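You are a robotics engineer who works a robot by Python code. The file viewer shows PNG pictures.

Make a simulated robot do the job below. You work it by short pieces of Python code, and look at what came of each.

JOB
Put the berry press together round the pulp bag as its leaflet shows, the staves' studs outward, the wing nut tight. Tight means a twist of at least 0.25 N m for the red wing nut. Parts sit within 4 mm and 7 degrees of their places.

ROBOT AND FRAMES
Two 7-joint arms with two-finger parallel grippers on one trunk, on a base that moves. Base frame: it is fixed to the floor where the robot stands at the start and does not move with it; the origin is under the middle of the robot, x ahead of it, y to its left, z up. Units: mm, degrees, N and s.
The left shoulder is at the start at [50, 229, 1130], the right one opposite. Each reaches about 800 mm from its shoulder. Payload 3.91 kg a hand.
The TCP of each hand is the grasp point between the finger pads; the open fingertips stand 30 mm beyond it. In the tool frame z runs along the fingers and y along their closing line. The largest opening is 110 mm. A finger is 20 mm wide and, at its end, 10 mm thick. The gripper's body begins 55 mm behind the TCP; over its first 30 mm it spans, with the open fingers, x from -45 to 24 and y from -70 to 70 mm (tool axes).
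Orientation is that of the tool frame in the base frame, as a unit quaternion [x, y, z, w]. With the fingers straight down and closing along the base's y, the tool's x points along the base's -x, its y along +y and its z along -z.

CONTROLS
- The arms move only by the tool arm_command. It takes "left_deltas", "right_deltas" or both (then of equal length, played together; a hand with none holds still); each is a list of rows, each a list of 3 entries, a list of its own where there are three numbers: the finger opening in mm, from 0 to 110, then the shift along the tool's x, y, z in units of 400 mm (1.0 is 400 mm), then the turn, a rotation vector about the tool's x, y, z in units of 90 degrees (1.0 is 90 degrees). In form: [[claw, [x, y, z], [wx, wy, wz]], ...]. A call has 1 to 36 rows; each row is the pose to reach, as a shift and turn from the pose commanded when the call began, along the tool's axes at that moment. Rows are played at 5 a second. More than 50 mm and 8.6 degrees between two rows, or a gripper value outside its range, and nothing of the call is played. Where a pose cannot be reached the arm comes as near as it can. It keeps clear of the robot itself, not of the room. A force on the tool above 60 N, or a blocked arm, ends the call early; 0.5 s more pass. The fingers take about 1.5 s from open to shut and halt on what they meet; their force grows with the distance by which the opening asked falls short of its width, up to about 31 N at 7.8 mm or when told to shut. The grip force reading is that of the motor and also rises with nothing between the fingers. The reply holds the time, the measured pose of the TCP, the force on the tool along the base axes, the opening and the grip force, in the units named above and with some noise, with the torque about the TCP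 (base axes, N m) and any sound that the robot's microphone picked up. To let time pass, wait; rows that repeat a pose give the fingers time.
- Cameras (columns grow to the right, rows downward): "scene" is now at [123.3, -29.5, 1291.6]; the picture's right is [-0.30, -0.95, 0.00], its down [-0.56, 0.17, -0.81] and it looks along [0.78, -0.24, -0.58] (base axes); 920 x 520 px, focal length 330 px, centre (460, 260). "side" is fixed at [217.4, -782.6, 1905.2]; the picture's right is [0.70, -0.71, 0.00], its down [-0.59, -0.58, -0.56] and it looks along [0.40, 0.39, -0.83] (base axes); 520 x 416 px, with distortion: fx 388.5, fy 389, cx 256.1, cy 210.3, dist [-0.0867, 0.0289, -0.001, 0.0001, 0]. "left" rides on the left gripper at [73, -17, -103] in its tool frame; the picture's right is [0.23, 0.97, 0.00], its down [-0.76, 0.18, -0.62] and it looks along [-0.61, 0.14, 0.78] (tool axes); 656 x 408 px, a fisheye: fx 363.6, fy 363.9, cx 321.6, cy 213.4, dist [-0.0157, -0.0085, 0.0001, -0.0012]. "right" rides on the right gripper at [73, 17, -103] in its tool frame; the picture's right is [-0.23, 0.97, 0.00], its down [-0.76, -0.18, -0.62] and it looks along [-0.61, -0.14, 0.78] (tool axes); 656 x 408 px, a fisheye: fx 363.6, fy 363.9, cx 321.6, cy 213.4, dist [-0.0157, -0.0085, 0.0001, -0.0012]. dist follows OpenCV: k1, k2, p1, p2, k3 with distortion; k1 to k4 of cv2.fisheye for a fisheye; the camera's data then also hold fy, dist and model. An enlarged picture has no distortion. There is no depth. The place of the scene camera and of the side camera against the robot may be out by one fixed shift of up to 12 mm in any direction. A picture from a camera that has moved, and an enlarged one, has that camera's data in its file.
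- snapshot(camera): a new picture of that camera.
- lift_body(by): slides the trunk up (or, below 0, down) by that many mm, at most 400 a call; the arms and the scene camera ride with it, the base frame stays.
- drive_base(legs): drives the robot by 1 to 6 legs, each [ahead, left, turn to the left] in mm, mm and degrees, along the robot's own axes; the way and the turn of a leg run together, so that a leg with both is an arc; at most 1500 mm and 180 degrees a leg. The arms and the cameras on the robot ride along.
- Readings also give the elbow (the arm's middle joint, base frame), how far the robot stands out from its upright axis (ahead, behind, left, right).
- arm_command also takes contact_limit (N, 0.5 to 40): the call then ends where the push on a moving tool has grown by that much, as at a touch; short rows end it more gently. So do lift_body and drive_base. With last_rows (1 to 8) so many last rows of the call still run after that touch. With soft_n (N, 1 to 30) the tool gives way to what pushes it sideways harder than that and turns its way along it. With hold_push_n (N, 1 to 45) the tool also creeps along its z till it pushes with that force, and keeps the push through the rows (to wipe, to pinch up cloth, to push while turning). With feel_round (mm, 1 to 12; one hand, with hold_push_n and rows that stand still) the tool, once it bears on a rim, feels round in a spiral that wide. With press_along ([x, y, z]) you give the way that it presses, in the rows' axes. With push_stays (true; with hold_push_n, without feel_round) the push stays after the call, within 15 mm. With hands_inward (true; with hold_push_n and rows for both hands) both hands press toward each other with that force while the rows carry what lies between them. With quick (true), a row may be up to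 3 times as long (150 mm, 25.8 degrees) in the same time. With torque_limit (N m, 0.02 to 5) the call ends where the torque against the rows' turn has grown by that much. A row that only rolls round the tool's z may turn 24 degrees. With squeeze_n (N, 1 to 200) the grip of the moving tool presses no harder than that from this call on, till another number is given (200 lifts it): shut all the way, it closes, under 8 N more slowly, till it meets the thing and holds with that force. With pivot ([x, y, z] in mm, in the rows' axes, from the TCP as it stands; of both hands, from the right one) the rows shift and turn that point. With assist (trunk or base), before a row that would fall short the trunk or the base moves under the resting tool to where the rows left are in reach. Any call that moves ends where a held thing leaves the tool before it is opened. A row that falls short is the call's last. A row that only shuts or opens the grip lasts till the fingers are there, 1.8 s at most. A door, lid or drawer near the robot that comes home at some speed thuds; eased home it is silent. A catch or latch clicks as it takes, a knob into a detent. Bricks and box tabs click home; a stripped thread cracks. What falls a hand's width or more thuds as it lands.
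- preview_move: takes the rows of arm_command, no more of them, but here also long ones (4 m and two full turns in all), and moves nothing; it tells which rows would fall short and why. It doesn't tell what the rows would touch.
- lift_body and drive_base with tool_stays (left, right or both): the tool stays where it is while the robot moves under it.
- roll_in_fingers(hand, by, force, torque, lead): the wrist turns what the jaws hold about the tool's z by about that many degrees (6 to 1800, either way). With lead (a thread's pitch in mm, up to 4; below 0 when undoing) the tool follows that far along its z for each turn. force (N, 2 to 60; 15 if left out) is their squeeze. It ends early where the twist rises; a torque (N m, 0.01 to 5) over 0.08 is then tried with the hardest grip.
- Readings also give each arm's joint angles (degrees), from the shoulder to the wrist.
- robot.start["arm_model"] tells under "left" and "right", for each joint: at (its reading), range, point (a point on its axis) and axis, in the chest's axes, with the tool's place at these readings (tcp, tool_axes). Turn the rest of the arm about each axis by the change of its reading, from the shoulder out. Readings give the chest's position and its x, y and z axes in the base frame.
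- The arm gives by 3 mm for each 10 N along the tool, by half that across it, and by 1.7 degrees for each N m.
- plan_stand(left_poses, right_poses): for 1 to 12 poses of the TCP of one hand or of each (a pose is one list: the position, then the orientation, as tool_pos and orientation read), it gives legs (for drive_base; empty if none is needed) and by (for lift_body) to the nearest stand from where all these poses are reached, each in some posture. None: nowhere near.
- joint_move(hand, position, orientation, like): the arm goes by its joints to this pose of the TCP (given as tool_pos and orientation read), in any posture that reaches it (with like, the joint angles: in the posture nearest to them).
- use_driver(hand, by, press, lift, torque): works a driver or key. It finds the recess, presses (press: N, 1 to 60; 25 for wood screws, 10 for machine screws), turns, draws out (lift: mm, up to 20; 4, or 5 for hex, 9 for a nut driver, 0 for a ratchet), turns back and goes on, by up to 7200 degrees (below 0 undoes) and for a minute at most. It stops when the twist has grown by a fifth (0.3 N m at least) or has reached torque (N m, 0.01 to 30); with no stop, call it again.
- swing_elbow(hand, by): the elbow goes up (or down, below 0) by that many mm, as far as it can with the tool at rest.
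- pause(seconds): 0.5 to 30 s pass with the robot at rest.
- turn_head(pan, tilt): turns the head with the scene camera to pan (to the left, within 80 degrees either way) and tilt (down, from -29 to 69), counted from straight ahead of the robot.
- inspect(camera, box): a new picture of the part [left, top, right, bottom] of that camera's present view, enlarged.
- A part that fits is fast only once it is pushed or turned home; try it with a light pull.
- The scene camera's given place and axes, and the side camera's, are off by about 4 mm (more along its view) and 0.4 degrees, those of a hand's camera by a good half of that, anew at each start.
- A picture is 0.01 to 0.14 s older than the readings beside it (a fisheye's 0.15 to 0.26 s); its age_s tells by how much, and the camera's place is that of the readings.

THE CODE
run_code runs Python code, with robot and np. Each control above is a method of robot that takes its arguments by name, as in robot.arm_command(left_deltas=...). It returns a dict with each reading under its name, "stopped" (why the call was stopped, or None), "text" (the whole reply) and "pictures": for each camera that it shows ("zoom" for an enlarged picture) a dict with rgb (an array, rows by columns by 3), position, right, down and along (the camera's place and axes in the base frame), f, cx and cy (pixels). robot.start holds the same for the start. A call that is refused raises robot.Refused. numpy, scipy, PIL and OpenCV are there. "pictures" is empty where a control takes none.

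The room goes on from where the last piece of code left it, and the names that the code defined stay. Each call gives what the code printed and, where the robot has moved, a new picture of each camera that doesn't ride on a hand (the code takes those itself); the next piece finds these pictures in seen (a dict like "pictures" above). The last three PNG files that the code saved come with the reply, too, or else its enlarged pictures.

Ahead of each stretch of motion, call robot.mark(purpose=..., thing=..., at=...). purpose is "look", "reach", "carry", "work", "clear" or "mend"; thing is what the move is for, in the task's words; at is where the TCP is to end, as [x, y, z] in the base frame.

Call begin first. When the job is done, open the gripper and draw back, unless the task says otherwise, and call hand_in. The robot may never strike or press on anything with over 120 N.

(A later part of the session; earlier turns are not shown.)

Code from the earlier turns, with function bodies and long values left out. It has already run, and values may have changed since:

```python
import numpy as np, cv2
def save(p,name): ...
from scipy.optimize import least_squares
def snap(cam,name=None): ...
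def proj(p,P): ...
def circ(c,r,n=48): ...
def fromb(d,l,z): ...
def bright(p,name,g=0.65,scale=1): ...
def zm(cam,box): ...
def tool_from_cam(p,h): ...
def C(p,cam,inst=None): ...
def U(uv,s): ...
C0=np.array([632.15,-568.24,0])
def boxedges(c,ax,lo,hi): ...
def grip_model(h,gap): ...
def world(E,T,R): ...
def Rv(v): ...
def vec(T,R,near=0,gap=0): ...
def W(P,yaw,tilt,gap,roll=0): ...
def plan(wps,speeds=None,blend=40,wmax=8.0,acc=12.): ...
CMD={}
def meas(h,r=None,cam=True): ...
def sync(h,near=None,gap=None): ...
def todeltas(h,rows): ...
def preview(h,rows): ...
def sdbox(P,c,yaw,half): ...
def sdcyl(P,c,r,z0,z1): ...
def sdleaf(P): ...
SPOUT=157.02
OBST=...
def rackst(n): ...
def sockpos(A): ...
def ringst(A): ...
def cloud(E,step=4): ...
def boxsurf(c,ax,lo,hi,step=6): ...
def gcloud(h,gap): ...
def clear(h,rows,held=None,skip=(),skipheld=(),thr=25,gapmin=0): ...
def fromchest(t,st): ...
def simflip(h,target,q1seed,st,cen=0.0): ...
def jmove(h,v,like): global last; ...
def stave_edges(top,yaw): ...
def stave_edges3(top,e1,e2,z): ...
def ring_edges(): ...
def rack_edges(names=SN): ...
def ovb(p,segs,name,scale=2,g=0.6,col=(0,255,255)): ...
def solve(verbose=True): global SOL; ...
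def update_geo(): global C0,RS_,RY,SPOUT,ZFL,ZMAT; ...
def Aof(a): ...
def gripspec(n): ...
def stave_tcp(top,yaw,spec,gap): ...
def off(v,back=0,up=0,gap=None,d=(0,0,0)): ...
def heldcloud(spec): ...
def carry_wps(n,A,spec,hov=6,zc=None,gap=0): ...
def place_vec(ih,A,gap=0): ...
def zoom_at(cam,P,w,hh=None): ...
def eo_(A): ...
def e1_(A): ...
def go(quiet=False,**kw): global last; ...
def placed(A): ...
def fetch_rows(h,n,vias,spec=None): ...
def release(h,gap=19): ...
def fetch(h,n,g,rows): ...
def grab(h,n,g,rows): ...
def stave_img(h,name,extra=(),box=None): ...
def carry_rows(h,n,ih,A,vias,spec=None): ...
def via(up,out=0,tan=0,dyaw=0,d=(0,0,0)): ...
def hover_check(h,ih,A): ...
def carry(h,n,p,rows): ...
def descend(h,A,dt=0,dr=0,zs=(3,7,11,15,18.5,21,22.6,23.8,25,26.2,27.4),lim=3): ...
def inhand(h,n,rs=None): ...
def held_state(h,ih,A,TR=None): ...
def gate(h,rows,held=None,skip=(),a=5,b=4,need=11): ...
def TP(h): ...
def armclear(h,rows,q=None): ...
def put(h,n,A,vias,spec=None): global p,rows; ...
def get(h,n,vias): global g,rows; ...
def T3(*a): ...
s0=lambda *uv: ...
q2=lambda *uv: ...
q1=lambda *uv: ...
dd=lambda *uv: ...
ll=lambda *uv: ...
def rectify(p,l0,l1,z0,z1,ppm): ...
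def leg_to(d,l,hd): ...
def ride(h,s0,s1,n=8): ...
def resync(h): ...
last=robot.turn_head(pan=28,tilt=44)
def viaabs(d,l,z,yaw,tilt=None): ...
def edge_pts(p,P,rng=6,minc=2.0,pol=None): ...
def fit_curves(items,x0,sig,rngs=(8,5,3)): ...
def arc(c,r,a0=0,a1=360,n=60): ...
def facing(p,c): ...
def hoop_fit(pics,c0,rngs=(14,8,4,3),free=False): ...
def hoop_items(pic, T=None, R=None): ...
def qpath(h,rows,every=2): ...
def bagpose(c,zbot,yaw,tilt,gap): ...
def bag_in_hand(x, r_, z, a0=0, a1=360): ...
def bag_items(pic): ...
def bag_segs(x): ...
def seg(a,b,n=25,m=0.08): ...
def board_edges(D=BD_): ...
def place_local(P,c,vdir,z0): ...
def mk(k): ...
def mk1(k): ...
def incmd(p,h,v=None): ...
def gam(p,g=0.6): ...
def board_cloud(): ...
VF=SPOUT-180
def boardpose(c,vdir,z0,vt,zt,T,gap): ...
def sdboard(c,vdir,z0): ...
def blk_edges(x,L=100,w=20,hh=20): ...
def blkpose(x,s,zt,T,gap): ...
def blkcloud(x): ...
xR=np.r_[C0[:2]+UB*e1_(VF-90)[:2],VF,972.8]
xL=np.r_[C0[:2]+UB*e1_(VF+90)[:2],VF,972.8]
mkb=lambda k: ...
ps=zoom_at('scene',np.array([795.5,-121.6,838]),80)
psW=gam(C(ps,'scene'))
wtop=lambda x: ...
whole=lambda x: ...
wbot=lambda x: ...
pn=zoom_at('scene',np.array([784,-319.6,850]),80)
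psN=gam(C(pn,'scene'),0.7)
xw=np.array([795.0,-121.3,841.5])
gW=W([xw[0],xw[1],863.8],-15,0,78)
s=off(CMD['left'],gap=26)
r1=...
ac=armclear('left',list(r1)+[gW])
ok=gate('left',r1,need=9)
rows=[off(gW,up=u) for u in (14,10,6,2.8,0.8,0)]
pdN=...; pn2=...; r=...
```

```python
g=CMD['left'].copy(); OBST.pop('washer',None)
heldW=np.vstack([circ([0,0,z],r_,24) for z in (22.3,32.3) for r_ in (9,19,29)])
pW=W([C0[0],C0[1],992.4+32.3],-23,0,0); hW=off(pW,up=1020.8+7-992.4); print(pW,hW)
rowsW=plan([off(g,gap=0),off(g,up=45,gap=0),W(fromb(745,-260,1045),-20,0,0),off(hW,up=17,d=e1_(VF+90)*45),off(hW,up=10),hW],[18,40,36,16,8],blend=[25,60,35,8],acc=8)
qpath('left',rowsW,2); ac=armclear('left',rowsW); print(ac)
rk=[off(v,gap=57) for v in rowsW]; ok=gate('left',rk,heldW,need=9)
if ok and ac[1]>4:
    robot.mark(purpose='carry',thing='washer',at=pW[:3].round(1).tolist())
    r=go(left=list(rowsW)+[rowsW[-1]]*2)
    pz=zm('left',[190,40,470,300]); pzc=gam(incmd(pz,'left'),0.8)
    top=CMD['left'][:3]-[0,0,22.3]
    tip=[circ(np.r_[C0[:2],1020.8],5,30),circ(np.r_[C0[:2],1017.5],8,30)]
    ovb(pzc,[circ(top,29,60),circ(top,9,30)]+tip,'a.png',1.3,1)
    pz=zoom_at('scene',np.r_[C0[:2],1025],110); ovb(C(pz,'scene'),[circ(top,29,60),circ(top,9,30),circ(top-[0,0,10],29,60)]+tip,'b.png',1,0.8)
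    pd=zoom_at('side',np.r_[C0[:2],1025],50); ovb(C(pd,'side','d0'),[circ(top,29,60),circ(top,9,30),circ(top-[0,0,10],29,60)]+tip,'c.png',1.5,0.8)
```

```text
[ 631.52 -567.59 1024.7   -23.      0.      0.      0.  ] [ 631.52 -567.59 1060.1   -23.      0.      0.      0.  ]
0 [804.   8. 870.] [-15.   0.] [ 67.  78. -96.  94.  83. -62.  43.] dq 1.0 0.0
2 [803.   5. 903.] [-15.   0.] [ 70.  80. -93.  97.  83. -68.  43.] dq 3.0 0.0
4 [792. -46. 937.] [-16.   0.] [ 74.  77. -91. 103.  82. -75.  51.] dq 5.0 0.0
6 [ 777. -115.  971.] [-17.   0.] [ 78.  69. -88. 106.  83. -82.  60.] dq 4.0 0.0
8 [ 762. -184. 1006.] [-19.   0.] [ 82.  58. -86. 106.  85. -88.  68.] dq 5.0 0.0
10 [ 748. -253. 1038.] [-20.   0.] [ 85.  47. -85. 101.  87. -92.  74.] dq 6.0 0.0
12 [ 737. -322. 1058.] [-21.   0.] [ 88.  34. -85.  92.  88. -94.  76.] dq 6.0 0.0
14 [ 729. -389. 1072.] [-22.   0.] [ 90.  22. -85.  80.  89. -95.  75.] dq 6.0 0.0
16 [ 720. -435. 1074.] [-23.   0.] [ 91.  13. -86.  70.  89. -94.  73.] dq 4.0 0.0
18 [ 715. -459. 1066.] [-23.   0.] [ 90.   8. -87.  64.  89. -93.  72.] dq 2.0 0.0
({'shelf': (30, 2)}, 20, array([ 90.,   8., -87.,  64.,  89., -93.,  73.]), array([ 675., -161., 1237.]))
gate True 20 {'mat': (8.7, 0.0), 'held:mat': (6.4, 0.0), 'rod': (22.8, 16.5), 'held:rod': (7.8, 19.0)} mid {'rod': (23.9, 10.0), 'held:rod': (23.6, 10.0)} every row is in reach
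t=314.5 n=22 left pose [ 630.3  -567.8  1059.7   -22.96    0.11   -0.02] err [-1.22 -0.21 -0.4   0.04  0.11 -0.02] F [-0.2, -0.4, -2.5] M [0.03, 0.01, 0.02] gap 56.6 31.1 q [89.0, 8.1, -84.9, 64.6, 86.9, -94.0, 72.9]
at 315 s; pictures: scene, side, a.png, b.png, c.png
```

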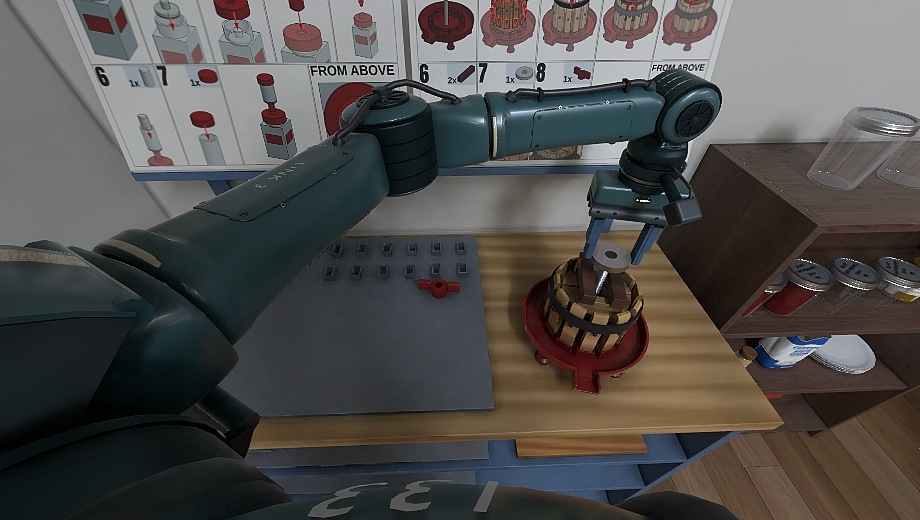

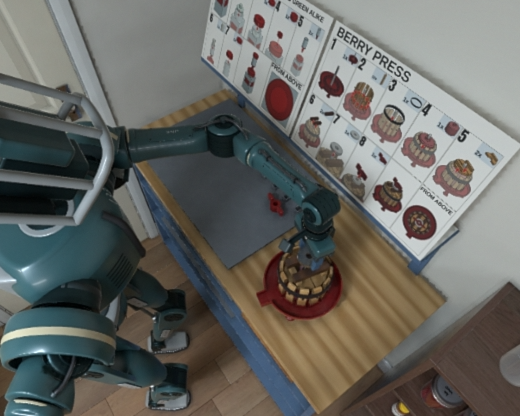

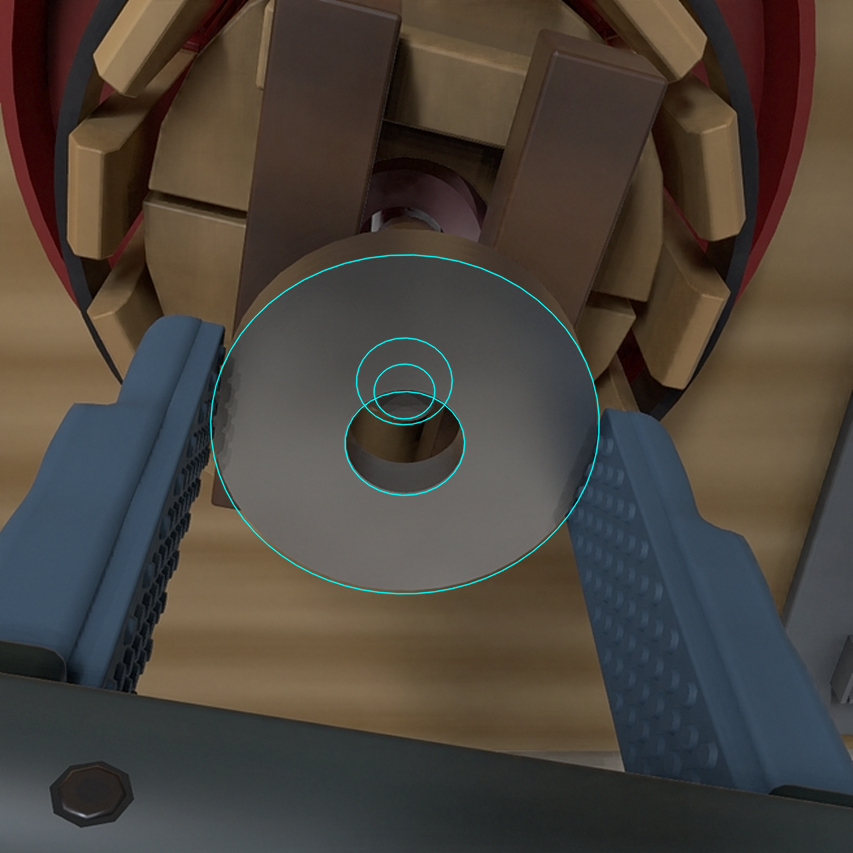

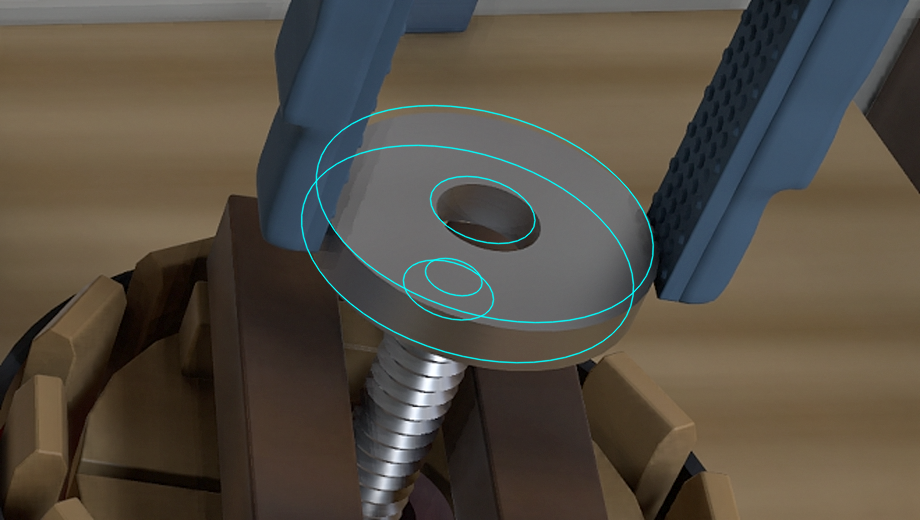

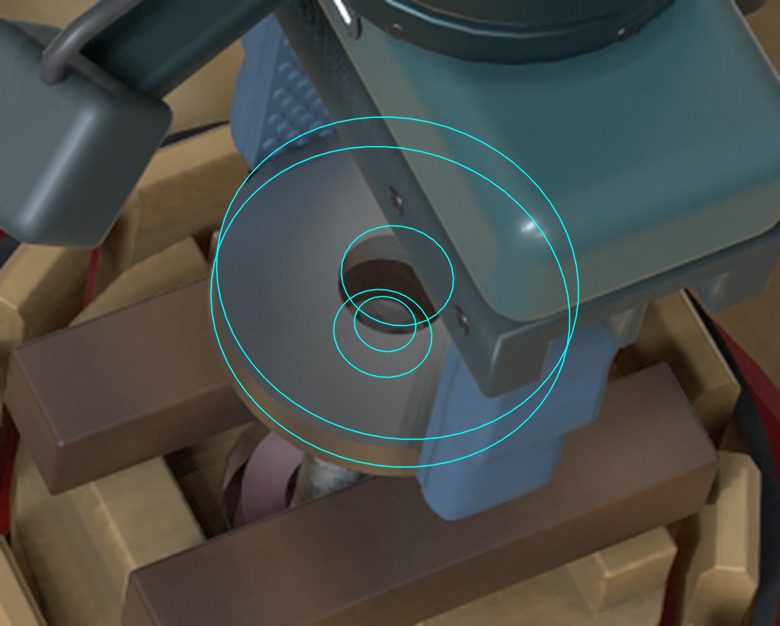

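```python
pzs=gam(C(pz,'scene'),0.8); pds=gam(C(pd,'side','d0'),0.8)
xf=fit_curves([(pzs,lambda x:circ(x,9,30)),(pzs,lambda x:arc(x,28.9,-70,40,30)),(pzs,lambda x:arc(x-np.array([0,0,10]),28.9,110,200,30)),(pds,lambda x:arc(x,9,90,290,30)),(pds,lambda x:arc(x-np.array([0,0,10]),28.9,150,240,30))],top+np.array([-0.5,-0.7,-1]),[3,3,3],rngs=(10,6,3))
print(xf-top)
ovb(pzs,[circ(xf,28.9,60),circ(xf,9,30),circ(xf-[0,0,10],28.9,60)]+[seg(np.r_[C0[:2],960]+sg*8*e1_(50),np.r_[C0[:2],1017]+sg*8*e1_(50)) for sg in (-1,1)],'b.png',1,1)
ovb(pds,[circ(xf,28.9,60),circ(xf,9,30),circ(xf-[0,0,10],28.9,60)],'c.png',1.5,1)
pz3=zm('left',[170,0,500,300]); pzc3=gam(incmd(pz3,'left'),0.8)
ovb(pzc3,list(blk_edges(xL,w=19.6,hh=19.5).values())+list(blk_edges(xR,w=19.6,hh=19.5).values())+[circ(np.r_[C0[:2],955.3],8,30),circ(np.r_[C0[:2],955.3],18,30)],'a.png',1.3,1)
```

```text
fit [ 630.09 -568.13 1037.08] med res 0.47 n 142
[-1.43 -0.54 -0.72]
at 315 s; pictures: b.png, c.png, a.png
```

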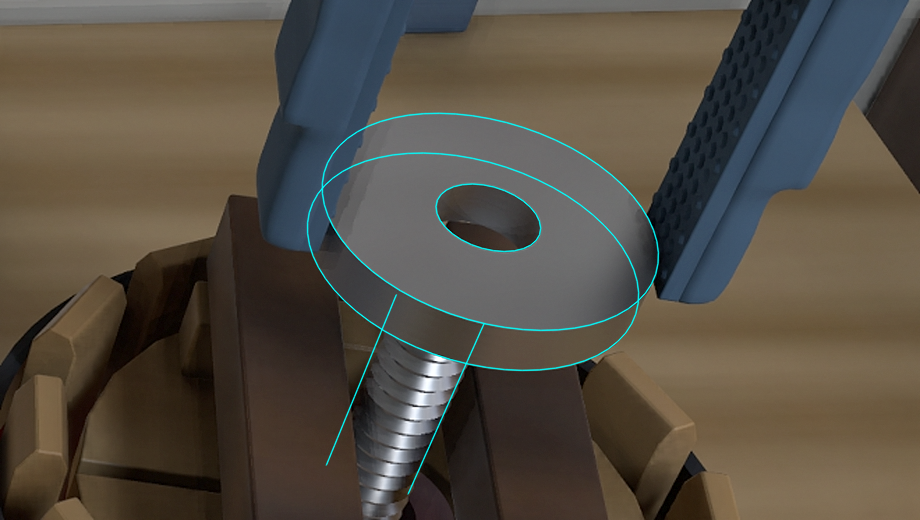

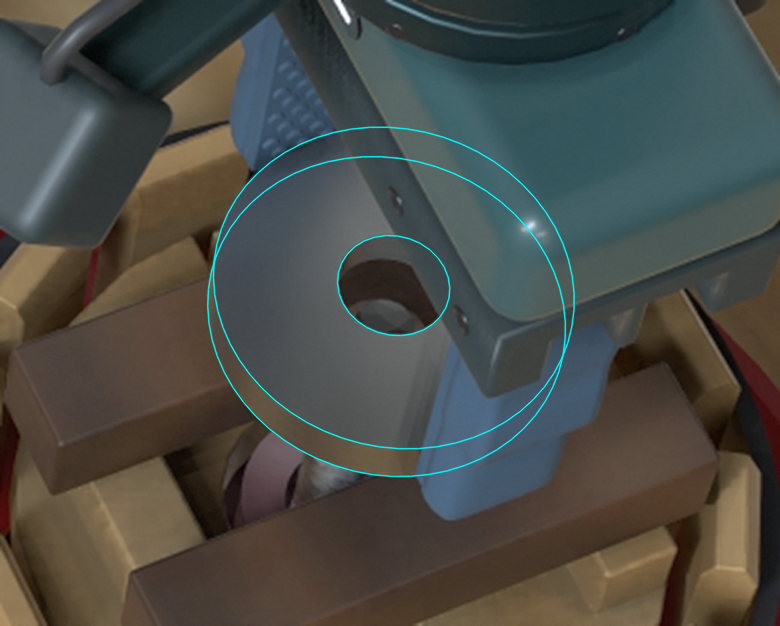

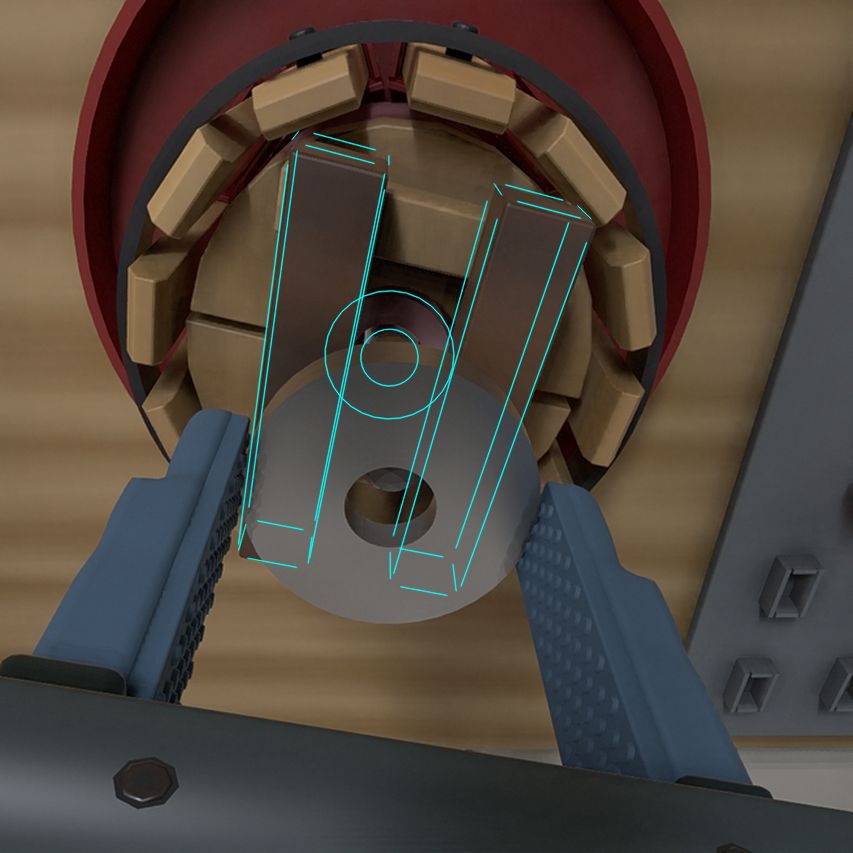

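```python
pW[:2]+=np.array([1.0,0.2])
rows=[off(pW,up=u) for u in (32,29,26,23,19,14.5,10,6,3,1.2,0,-1,-2)]
r=go(left=rows,contact_limit=3)
print(CMD['left'],pW)
top=np.r_[C0[:2],1002.4]
pz=zoom_at('scene',np.r_[C0[:2],1000],120); ovb(C(pz,'scene'),[circ(top,29,60),circ(top,9,30),circ(top-[0,0,10],29,60)]+tip,'b.png',1,0.8)
pz=zm('left',[190,40,470,300]); save(gam(pz,0.8),'a.png')
```

```text
t=317.6 n=13 left pose [ 631.8  -567.4  1027.1   -22.96    0.14    0.09] err [-0.72 -0.01 -0.    0.04  0.14  0.09] F [-0.3, 0.6, 0.8] M [-0.05, 0.01, 0.01] gap 56.6 30.9 q [85.5, 8.2, -86.7, 64.2, 84.7, -90.4, 72.4]
  >> ["stopped in row 13 (left hand): the force on the tool changed by as much as was asked; the commanded pose now lies on the row's line, as far along as the tool got"]
[ 632.52 -567.39 1027.1   -23.      0.      0.      0.  ] [ 632.52 -567.39 1024.7   -23.      0.      0.      0.  ]
at 318 s; pictures: scene, side, b.png, a.png
```

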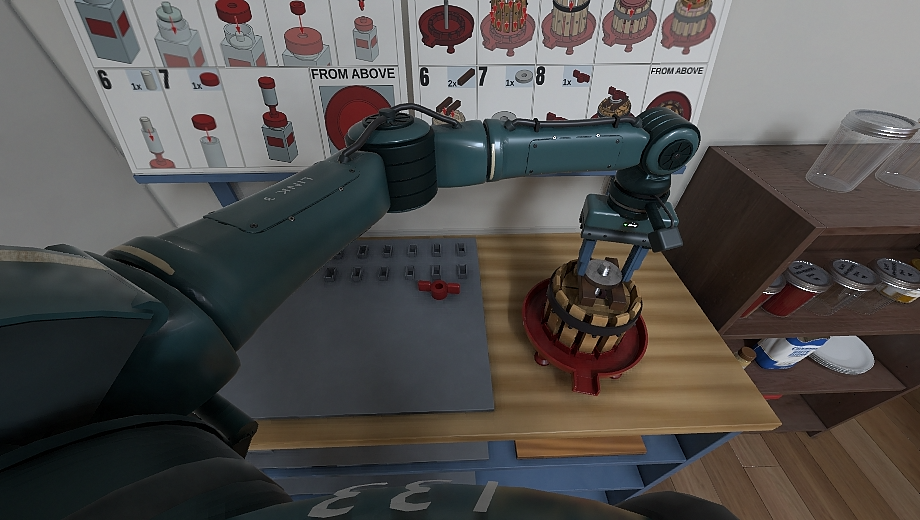

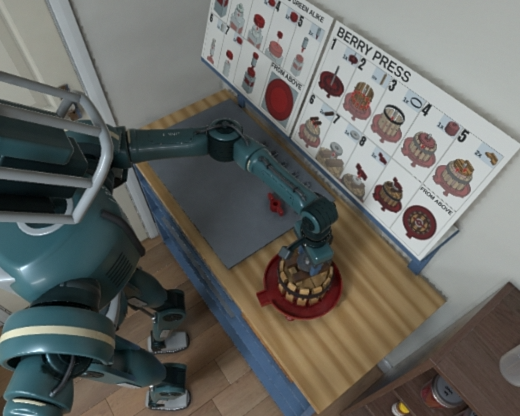

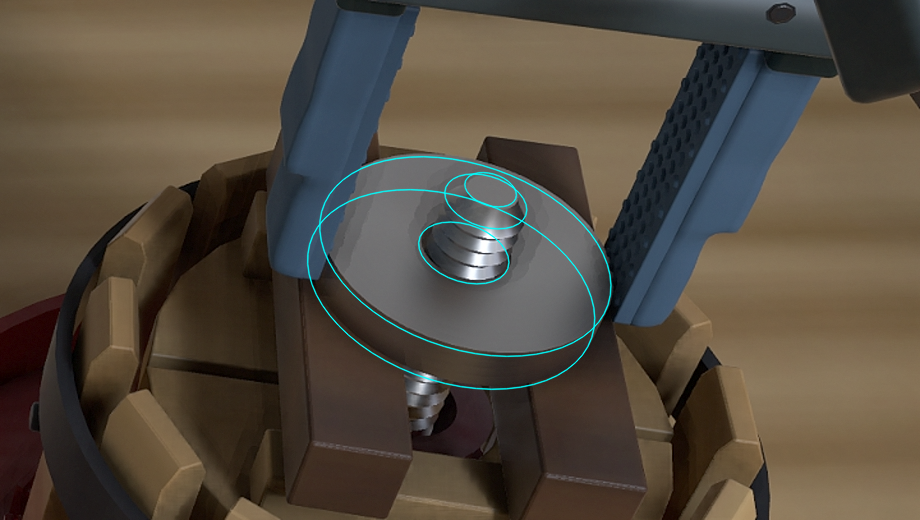

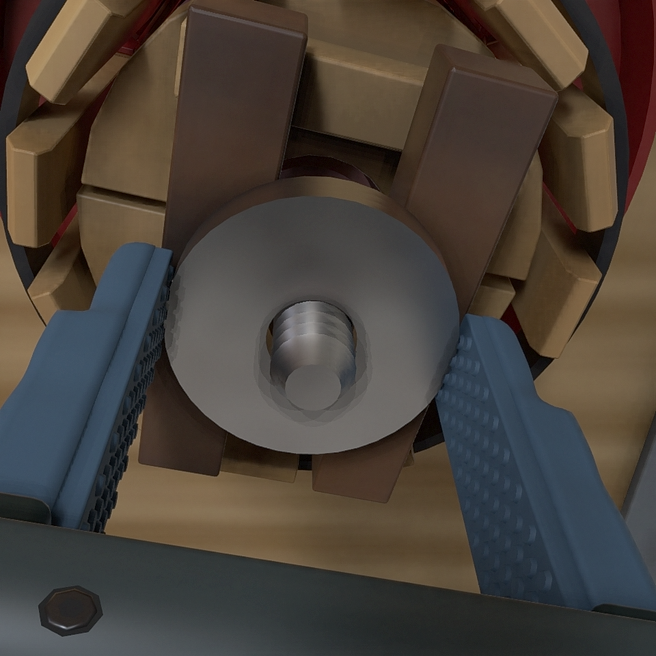

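```python
n0=[784.2,-319.6,855.5,17.7,8.5]
ht=lambda a,b:(lambda x:arc(x[:3],x[3],a,b,20)); hb=lambda a,b:(lambda x:arc([x[0],x[1],831.5],x[3],a,b,20)); hh_=lambda x:circ(x[:3],x[4],30)
xn=fit_curves([(psN,ht(-60,20)),(psN,ht(120,210)),(psN,hb(120,200)),(psN,hh_),(pdN,ht(-30,50)),(pdN,hb(170,230)),(pdN,hh_)],n0,[3,3,3,2,2],rngs=(8,5,3))
def wings(c,yaw,L=45,t=12,z0=839,z1=865,r0=17):
    R=np.array([e1_(yaw),e1_(yaw+90),[0,0,1]]); return boxedges(np.r_[c[:2],0],R,[r0,-t/2,z0],[L,t/2,z1])+boxedges(np.r_[c[:2],0],R,[-L,-t/2,z0],[-r0,t/2,z1])
sg=[circ(xn[:3],xn[3],40),circ(xn[:3],xn[4],30),circ([xn[0],xn[1],831.5],xn[3],40)]+wings(xn,76)
ovb(psN,sg,'a.png',1,1); ovb(pdN,sg,'b.png',1.5,1)
```

```text
fit [ 783.88 -319.43  855.38   18.      8.53] med res 0.23 n 167
at 318 s; pictures: a.png, b.png
```

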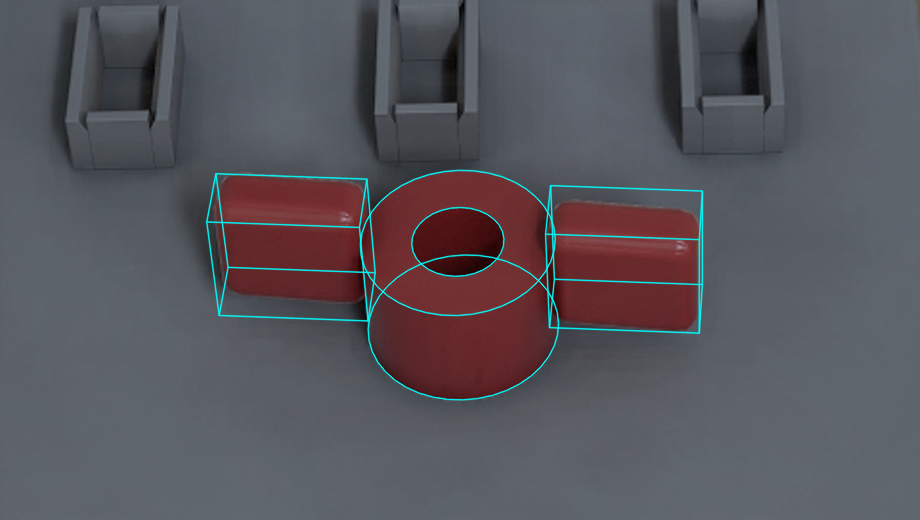

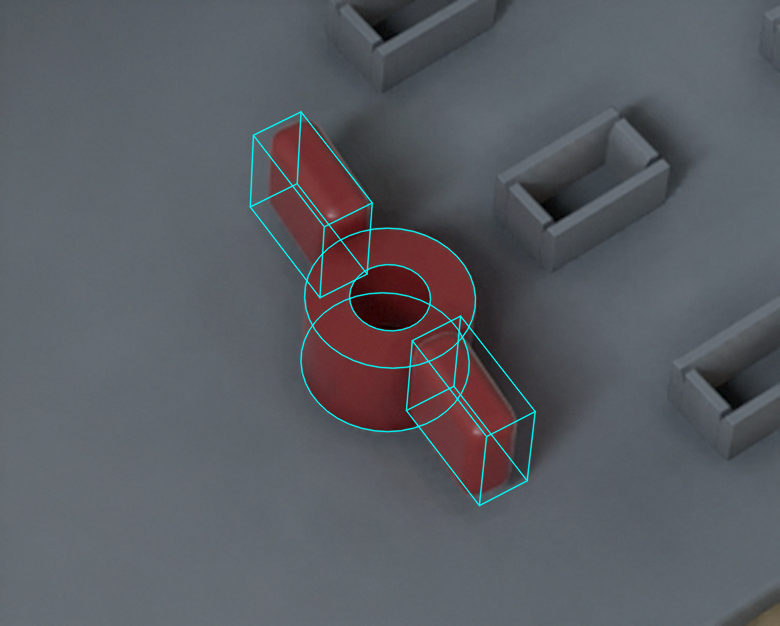

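```python
from scipy.optimize import minimize
from scipy.ndimage import distance_transform_edt, map_coordinates
from scipy.spatial import ConvexHull
sph=np.array([[np.cos(a)*np.cos(b),np.sin(a)*np.cos(b),np.sin(b)] for a in np.radians(np.arange(0,360,15)) for b in np.radians(np.arange(-90,91,15))])
def wingpts(y,sgn):
    yaw,L,t,z0,z1,rr=y; R=np.array([e1_(yaw)*sgn,e1_(yaw+90),[0,0,1]])
    cs=np.array([[a,b,c] for a in (17+rr,L-rr) for b in (-t/2+rr,t/2-rr) for c in (z0+rr,z1-rr)])
    return ((cs[:,None,:]+rr*sph[None]).reshape(-1,3))@R+np.r_[xn[:2],0]
def sdf(p):
    im=cv2.GaussianBlur(p['rgb'],(5,5),0).astype(float); m=(im[...,0]-im[...,2])>18
    return distance_transform_edt(~m)-distance_transform_edt(m)
SD=[(p_,sdf(p_)) for p_ in (psN,pdN)]
def outline(p_,y,sgn,n=60):
    uv=proj(p_,wingpts(y,sgn)); hv=uv[ConvexHull(uv).vertices]; c=proj(p_,np.array([np.r_[xn[:2],850]]))[0]
    cw=hv.mean(0); a0=np.arctan2(*(cw-c)[::-1]); ang=a0+np.linspace(-1.8,1.8,n); out=[]
    eq=ConvexHull(uv).equations
    for a in ang:
        d=np.array([np.cos(a),np.sin(a)]); den=eq[:,:2]@d; tt=-(eq[:,:2]@cw+eq[:,2])[den>1e-9]/den[den>1e-9]; out.append(cw+d*tt.min())
    return np.array(out)
def resn(y): return np.concatenate([map_coordinates(S,outline(p_,y,sg_).T[::-1],order=1) for p_,S in SD for sg_ in (1,-1)])
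s_=least_squares(resn,[72.7,44,12,840,863.5,3],loss='soft_l1',diff_step=1e-4,x_scale=1); print(s_.x,np.median(np.abs(s_.fun)))
yn=s_.x
sg=wings(xn,yn[0],yn[1],yn[2],yn[3],yn[4]); ovb(psN,sg,'a.png',1,1); ovb(pdN,sg,'b.png',1.5,1)
```

```text
[ 72.43  44.7   11.54 839.74 865.04   3.66] 0.5522364557240875
at 318 s; pictures: a.png, b.png
```

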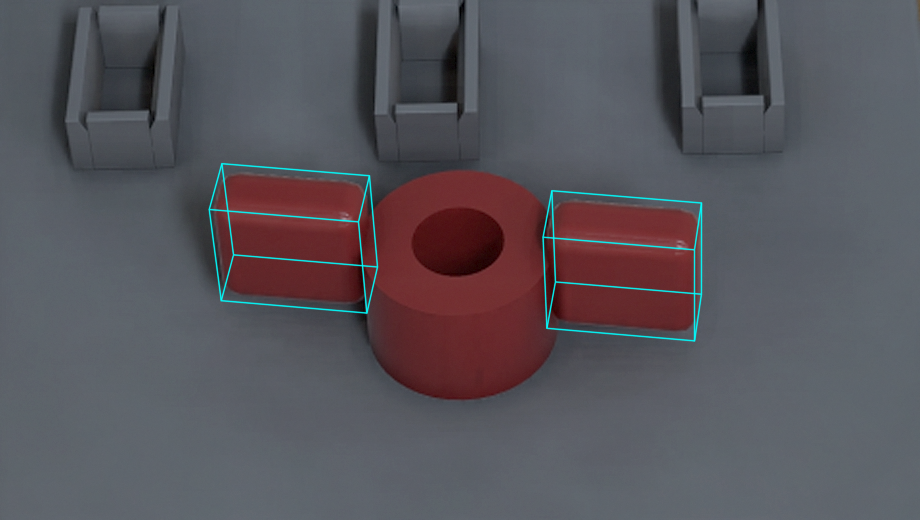

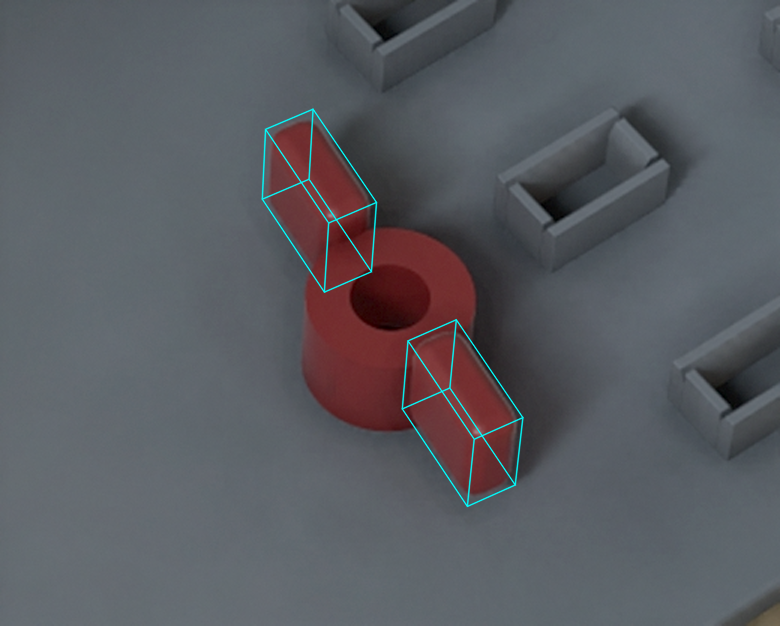

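```python
CMD['left'][2]=1026.0
OBST['washerset']=lambda P: sdcyl(P,C0,29,992.5,1002.8)
yN=72.4-90
gN=W([783.9,-319.4,871.0],yN,0,108)
s=off(CMD['left'],gap=70)
hN=off(gN,up=30,d=-e1_(yN)*12)
r1=plan([s,off(s,up=22),off(s,up=42,gap=76),W(fromb(770,-300,1045),-20,0,100),off(gN,up=75,d=-e1_(yN)*20),hN],[12,18,34,34,14],blend=[8,16,50,25],acc=8)
qpath('left',r1,2); ac=armclear('left',list(r1)+[gN]); print(ac); print(clear('left',[r1[-1],gN],thr=40))
ok=gate('left',r1,need=9)
if ok:
    robot.mark(purpose='clear',thing='washer',at=off(s,up=22)[:3].round(1).tolist())
    release('left',70); print(last['left_finger_gap'],last['left_force'])
    robot.mark(purpose='reach',thing='wing nut',at=gN[:3].round(1).tolist())
    r=go(left=list(r1)+[r1[-1]])
    pz=zm('left',[150,20,510,320]); pzc=gam(incmd(pz,'left'))
    sg=[circ(xn[:3],xn[3],40),circ(xn[:3],xn[4],30)]+wings(xn,yn[0],yn[1],yn[2],yn[3],yn[4])
    ovb(pzc,sg,'a.png',1.3,1)
    pd=zoom_at('side',CMD['left'][:3]+[0,0,190],150); pdc=C(pd,'side','d0')
    wc=[CMD['left'][:3]+circ([0,0,z],55,30) for z in (170,190,210)]
    ovb(pdc,wc+[seg(fromb(890,-400,1074),fromb(890,0,1074))],'b.png',1.7,0.7)
    pz=zoom_at('scene',CMD['left'][:3]+[0,0,190],220); ovb(C(pz,'scene'),wc+[seg(fromb(890,-400,1074),fromb(890,0,1074))],'c.png',1,0.7)
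```

```text
0 [ 716. -458. 1032.] [-23.   0.] [ 86.   8. -87.  64.  85. -91.  72.] dq 0.0 0.0
2 [ 716. -458. 1059.] [-23.   0.] [ 89.   8. -86.  64.  87. -93.  72.] dq 1.0 0.0
4 [ 731. -413. 1061.] [-22.   0.] [ 89.  17. -85.  74.  88. -94.  74.] dq 6.0 0.0
6 [ 752. -351. 1052.] [-21.   0.] [ 88.  29. -86.  83.  88. -93.  73.] dq 6.0 0.0
8 [ 773. -291. 1033.] [-20.   0.] [ 86.  39. -87.  90.  87. -91.  70.] dq 5.0 0.0
10 [ 788. -240.  993.] [-19.   0.] [ 82.  47. -88.  92.  84. -86.  66.] dq 4.0 0.0
12 [ 803. -196.  952.] [-18.   0.] [ 77.  53. -90.  92.  82. -80.  62.] dq 3.0 0.0
14 [ 810. -187.  919.] [-18.   0.] [ 74.  52. -91.  89.  80. -76.  60.] dq 2.0 0.0
16 [ 813. -187.  901.] [-18.   0.] [ 72.  51. -91.  87.  80. -74.  59.] dq 1.0 0.0
({'shelf': (11, 17)}, 21, array([ 70.,  48., -92.,  80.,  79., -71.,  56.]), array([ 685.,   57., 1162.]))
{'shelf': (10.5, 1.0), 'nut': (11.5, 0.5), 'mat': (10.1, 1.0)}
gate True 17 {'blockR': (9.9, 0.0), 'blockL': (10.3, 0.0), 'washerset': (5.4, 0.0), 'rod': (10.4, 4.5), 'shelf': (22.5, 16.0), 'nut': (14.1, 16.0)} mid {'rod': (21.3, 0.0), 'washerset': (24.2, 0.0)} every row is in reach
69.7 [0.1, 0.3, -0.3]
t=321.9 n=18 left pose [ 772.   -315.5   902.3   -17.72    0.02    0.11] err [-0.46  0.27  1.3  -0.12  0.02  0.11] F [-0.5, -0.3, 0.1] M [0.02, -0.02, -0.02] gap 107.7 0.0 q [70.8, 51.4, -88.6, 86.8, 78.7, -75.8, 58.4]
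at 322 s; pictures: scene, side, a.png, b.png, c.png
```

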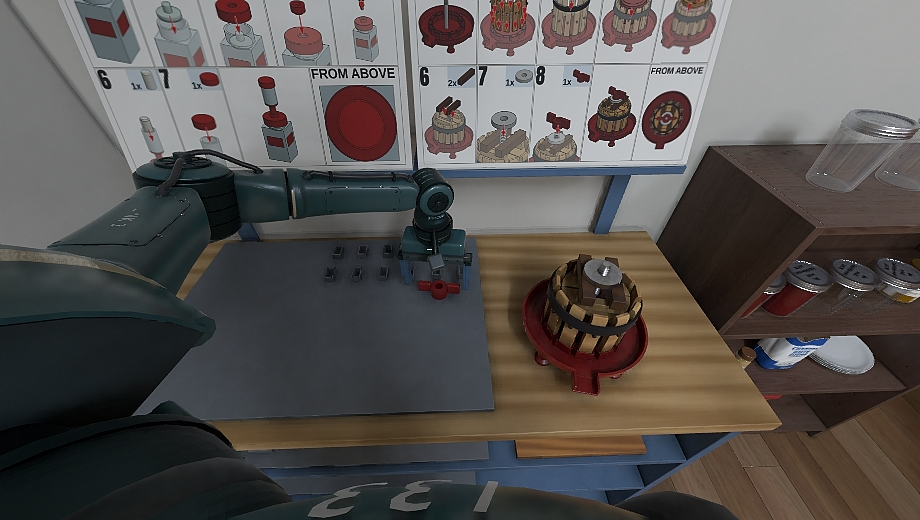

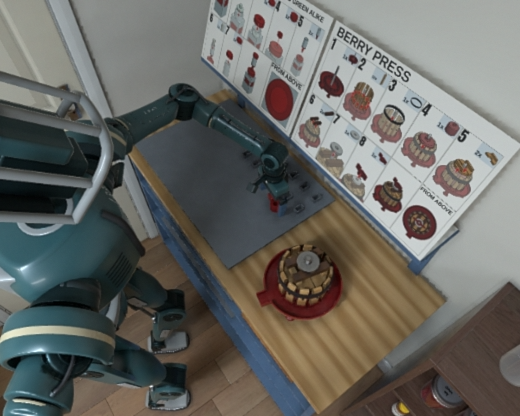

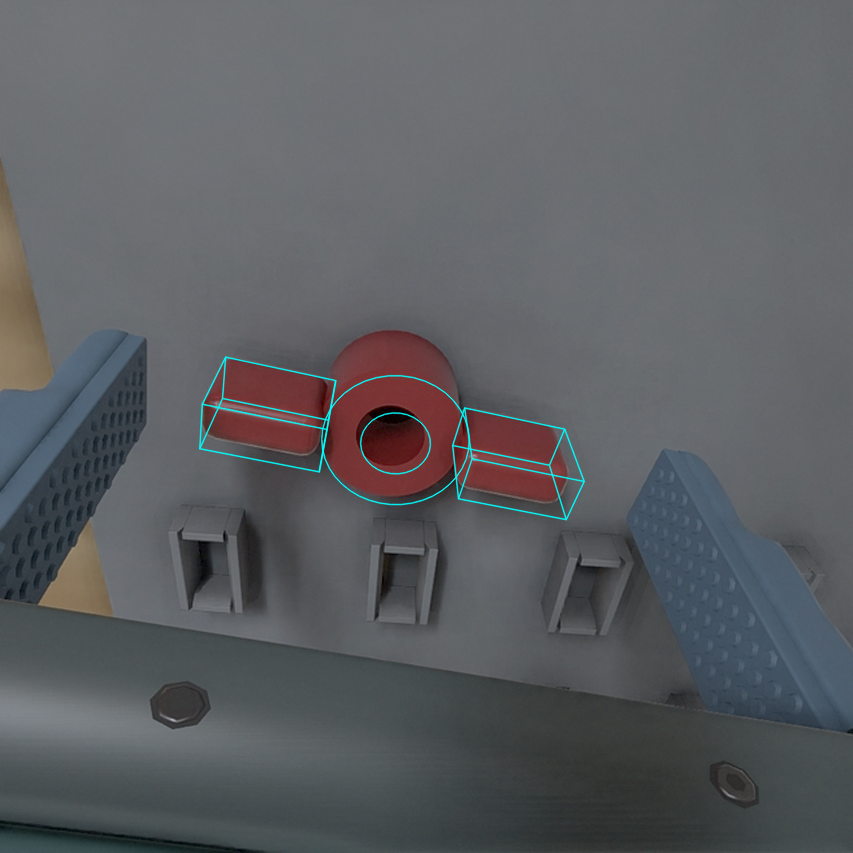

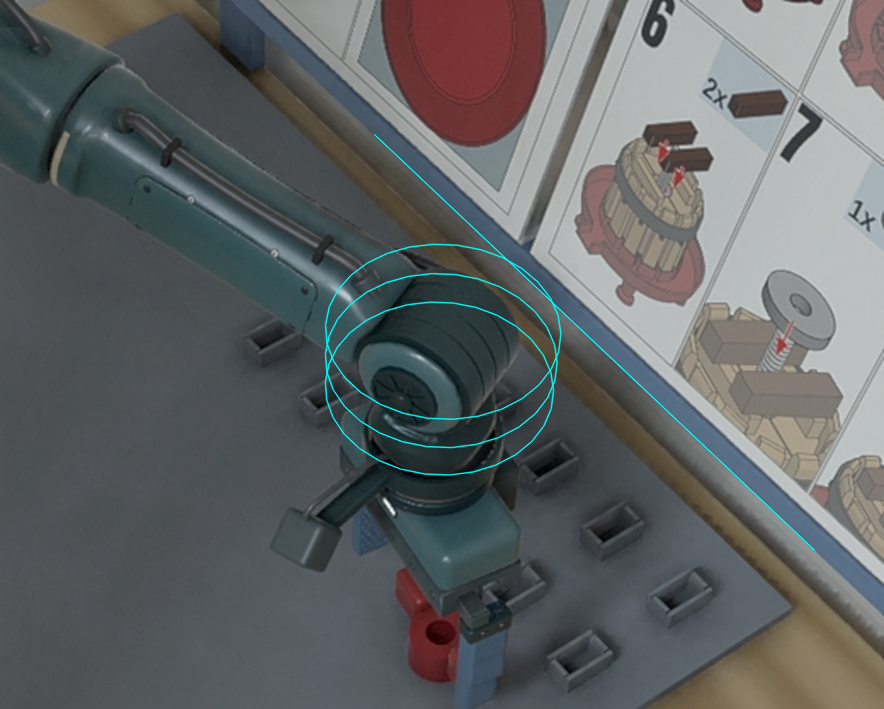

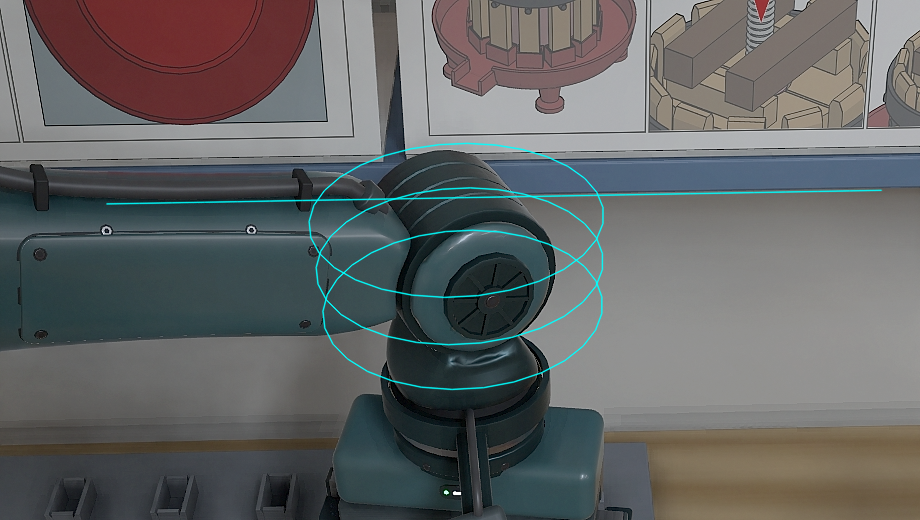

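```python
c0=CMD['left'].copy()
rows=[c0+(gN-c0)*u for u in (0.14,0.29,0.44,0.59,0.73,0.86,0.96,1)]
r=go(left=rows,contact_limit=4)
if not r['stopped']:
    r=go(left=[off(gN,gap=0)])
    pz=zm('left',[230,70,430,250]); pzN=gam(incmd(pz,'left'))
    xg=fit_curves([(pzN,lambda x:arc(x[:3],18,-70,30,30)),(pzN,lambda x:circ(x[:3],8.5,30)),(pzN,lambda x:arc(x[:3]-np.array([0,0,24]),18,120,200,30))],xn[:3],[3,3,2],rngs=(10,6,3))
    ovb(pzN,[circ(xg,18,60),circ(xg,8.5,30)],'a.png',1.3,1)
    pn=zoom_at('scene',np.array([784,-319.6,850]),80); psN2=gam(C(pn,'scene'),0.7)
    ovb(psN2,[circ(xn[:3],18,60),circ(xn[:3],8.5,30)]+world(grip_model('left',88),CMD['left'][:3],Rv(CMD['left']))[36:-4],'b.png',1,1)
```

```text
t=324.0 n=8 left pose [ 785.   -319.3   871.6   -17.83    0.02    0.11] err [ 1.1   0.1   0.6  -0.23  0.02  0.11] F [-1.1, 0.2, -0.4] M [0.01, 0.0, 0.01] gap 107.7 0.1 q [68.0, 48.1, -88.8, 80.1, 77.8, -72.5, 55.4]
t=325.1 n=1 left pose [ 785.   -320.1   873.2   -17.72    0.02    0.11] err [ 1.1  -0.7   2.2  -0.12  0.02  0.11] F [-0.2, 0.7, 2.3] M [-0.03, 0.01, 0.0] gap 89.5 31.3 q [68.8, 47.9, -90.3, 79.8, 78.5, -71.7, 55.4]
fit [ 783.62 -319.14  853.3 ] med res 0.23 n 94
at 325 s; pictures: scene, side, a.png, b.png
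```

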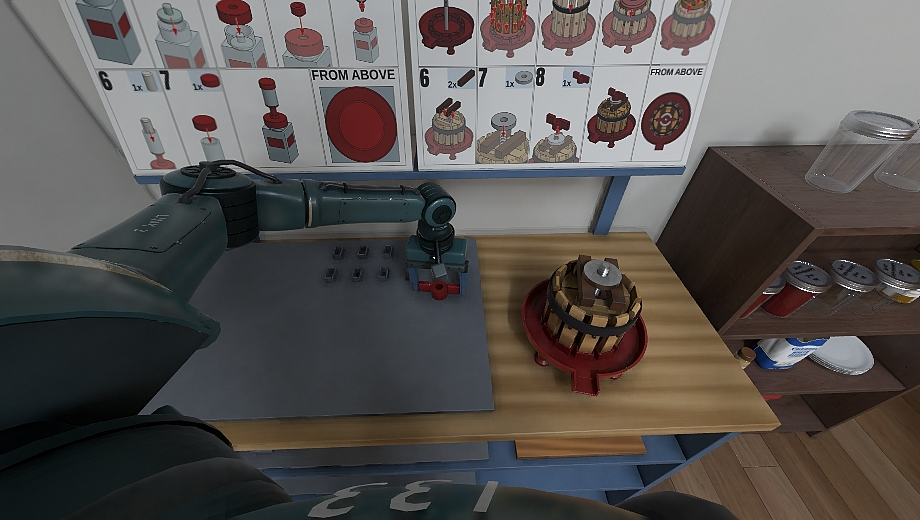

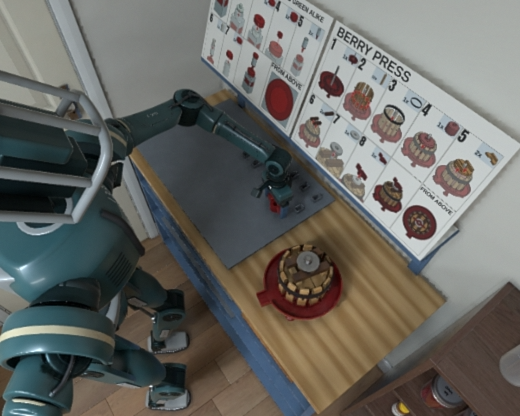

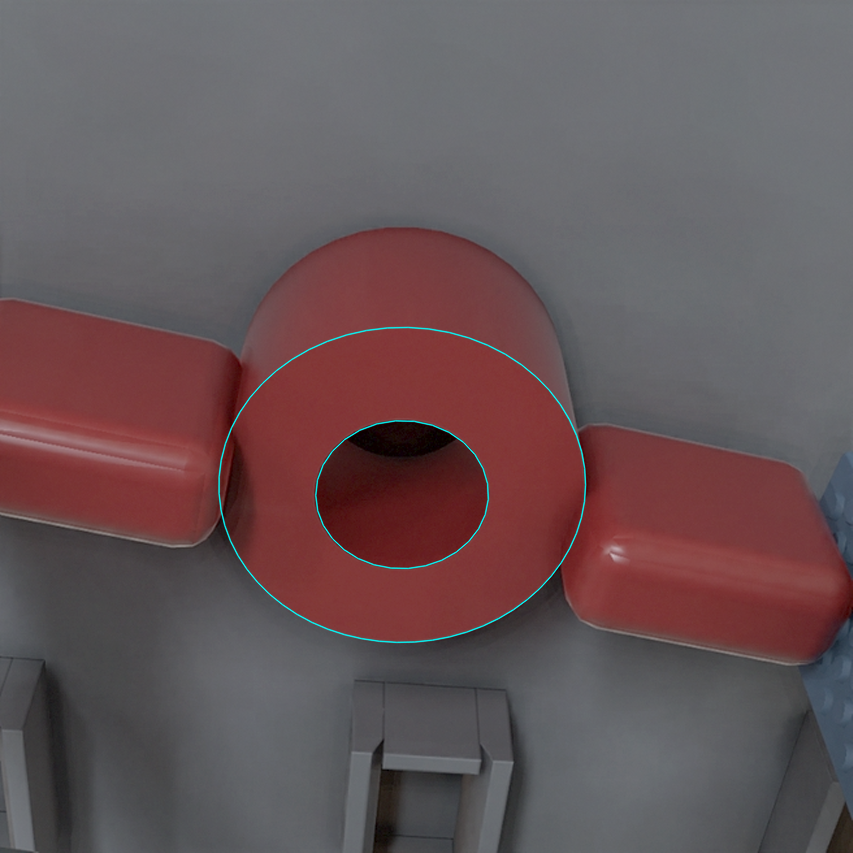

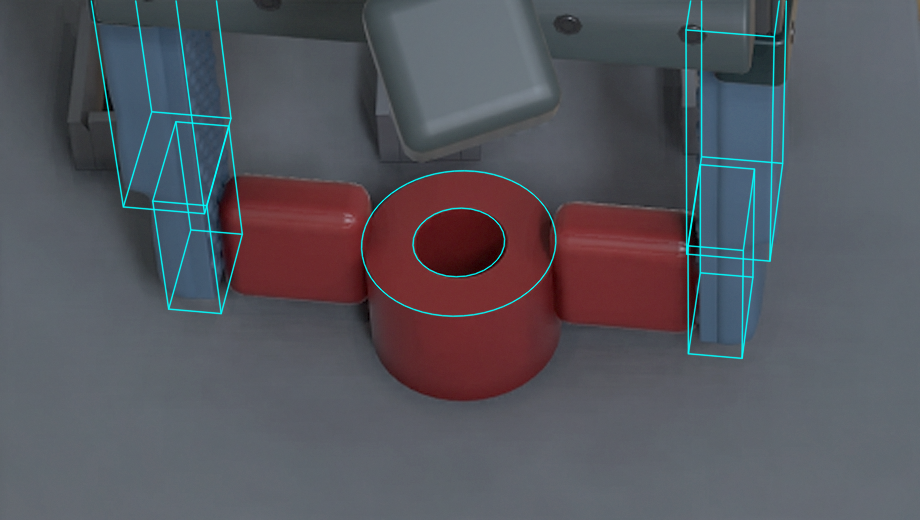

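```python
pr=zoom_at('scene',np.r_[C0[:2],995],76,hh=50); prs=gam(C(pr,'scene'),0.8)
pr2=zoom_at('side',np.r_[C0[:2],1005],43); prd=gam(C(pr2,'side','d0'),0.8)
xt=fit_curves([(prs,lambda x:circ(x[:3],x[3],30)),(prd,lambda x:circ(x[:3],x[3],30))],[C0[0],C0[1],1020.8,5],[2,2,2,1],rngs=(6,4,3))
xw2=fit_curves([(prs,lambda x:arc(x[:3],28.9,-10,300,60)),(prd,lambda x:circ(x[:3],28.9,60))],[C0[0],C0[1],1002.8],[2,2,2],rngs=(6,4,3))
ovb(prs,[circ(xt[:3],xt[3],30),circ(xw2,28.9,60)],'a.png',1,1); ovb(prd,[circ(xt[:3],xt[3],30),circ(xw2,28.9,60)],'b.png',1.5,1)
zz=np.arange(960,1019,0.1); im=prs['rgb'].astype(float).mean(2)
prof=np.mean([map_coordinates(im,proj(prs,np.c_[np.tile(xt[:2]+7.5*e1_(a)[:2],(len(zz),1)),zz]).T[::-1],order=1) for a in (150,155,160)],0)
from scipy.signal import find_peaks
from scipy.ndimage import gaussian_filter1d
d_=gaussian_filter1d(prof,3)-gaussian_filter1d(prof,15); print(zz[find_peaks(-d_,height=3)[0]].round(1))
```

```text
fit [ 631.   -567.83 1020.4     4.95] med res 0.5 n 65
fit [ 631.84 -568.14 1002.91] med res 0.5 n 123
[ 961.6  966.   970.1  973.4  982.6 1001.8 1006.1 1010.1 1014.1]
at 325 s; pictures: a.png, b.png
```

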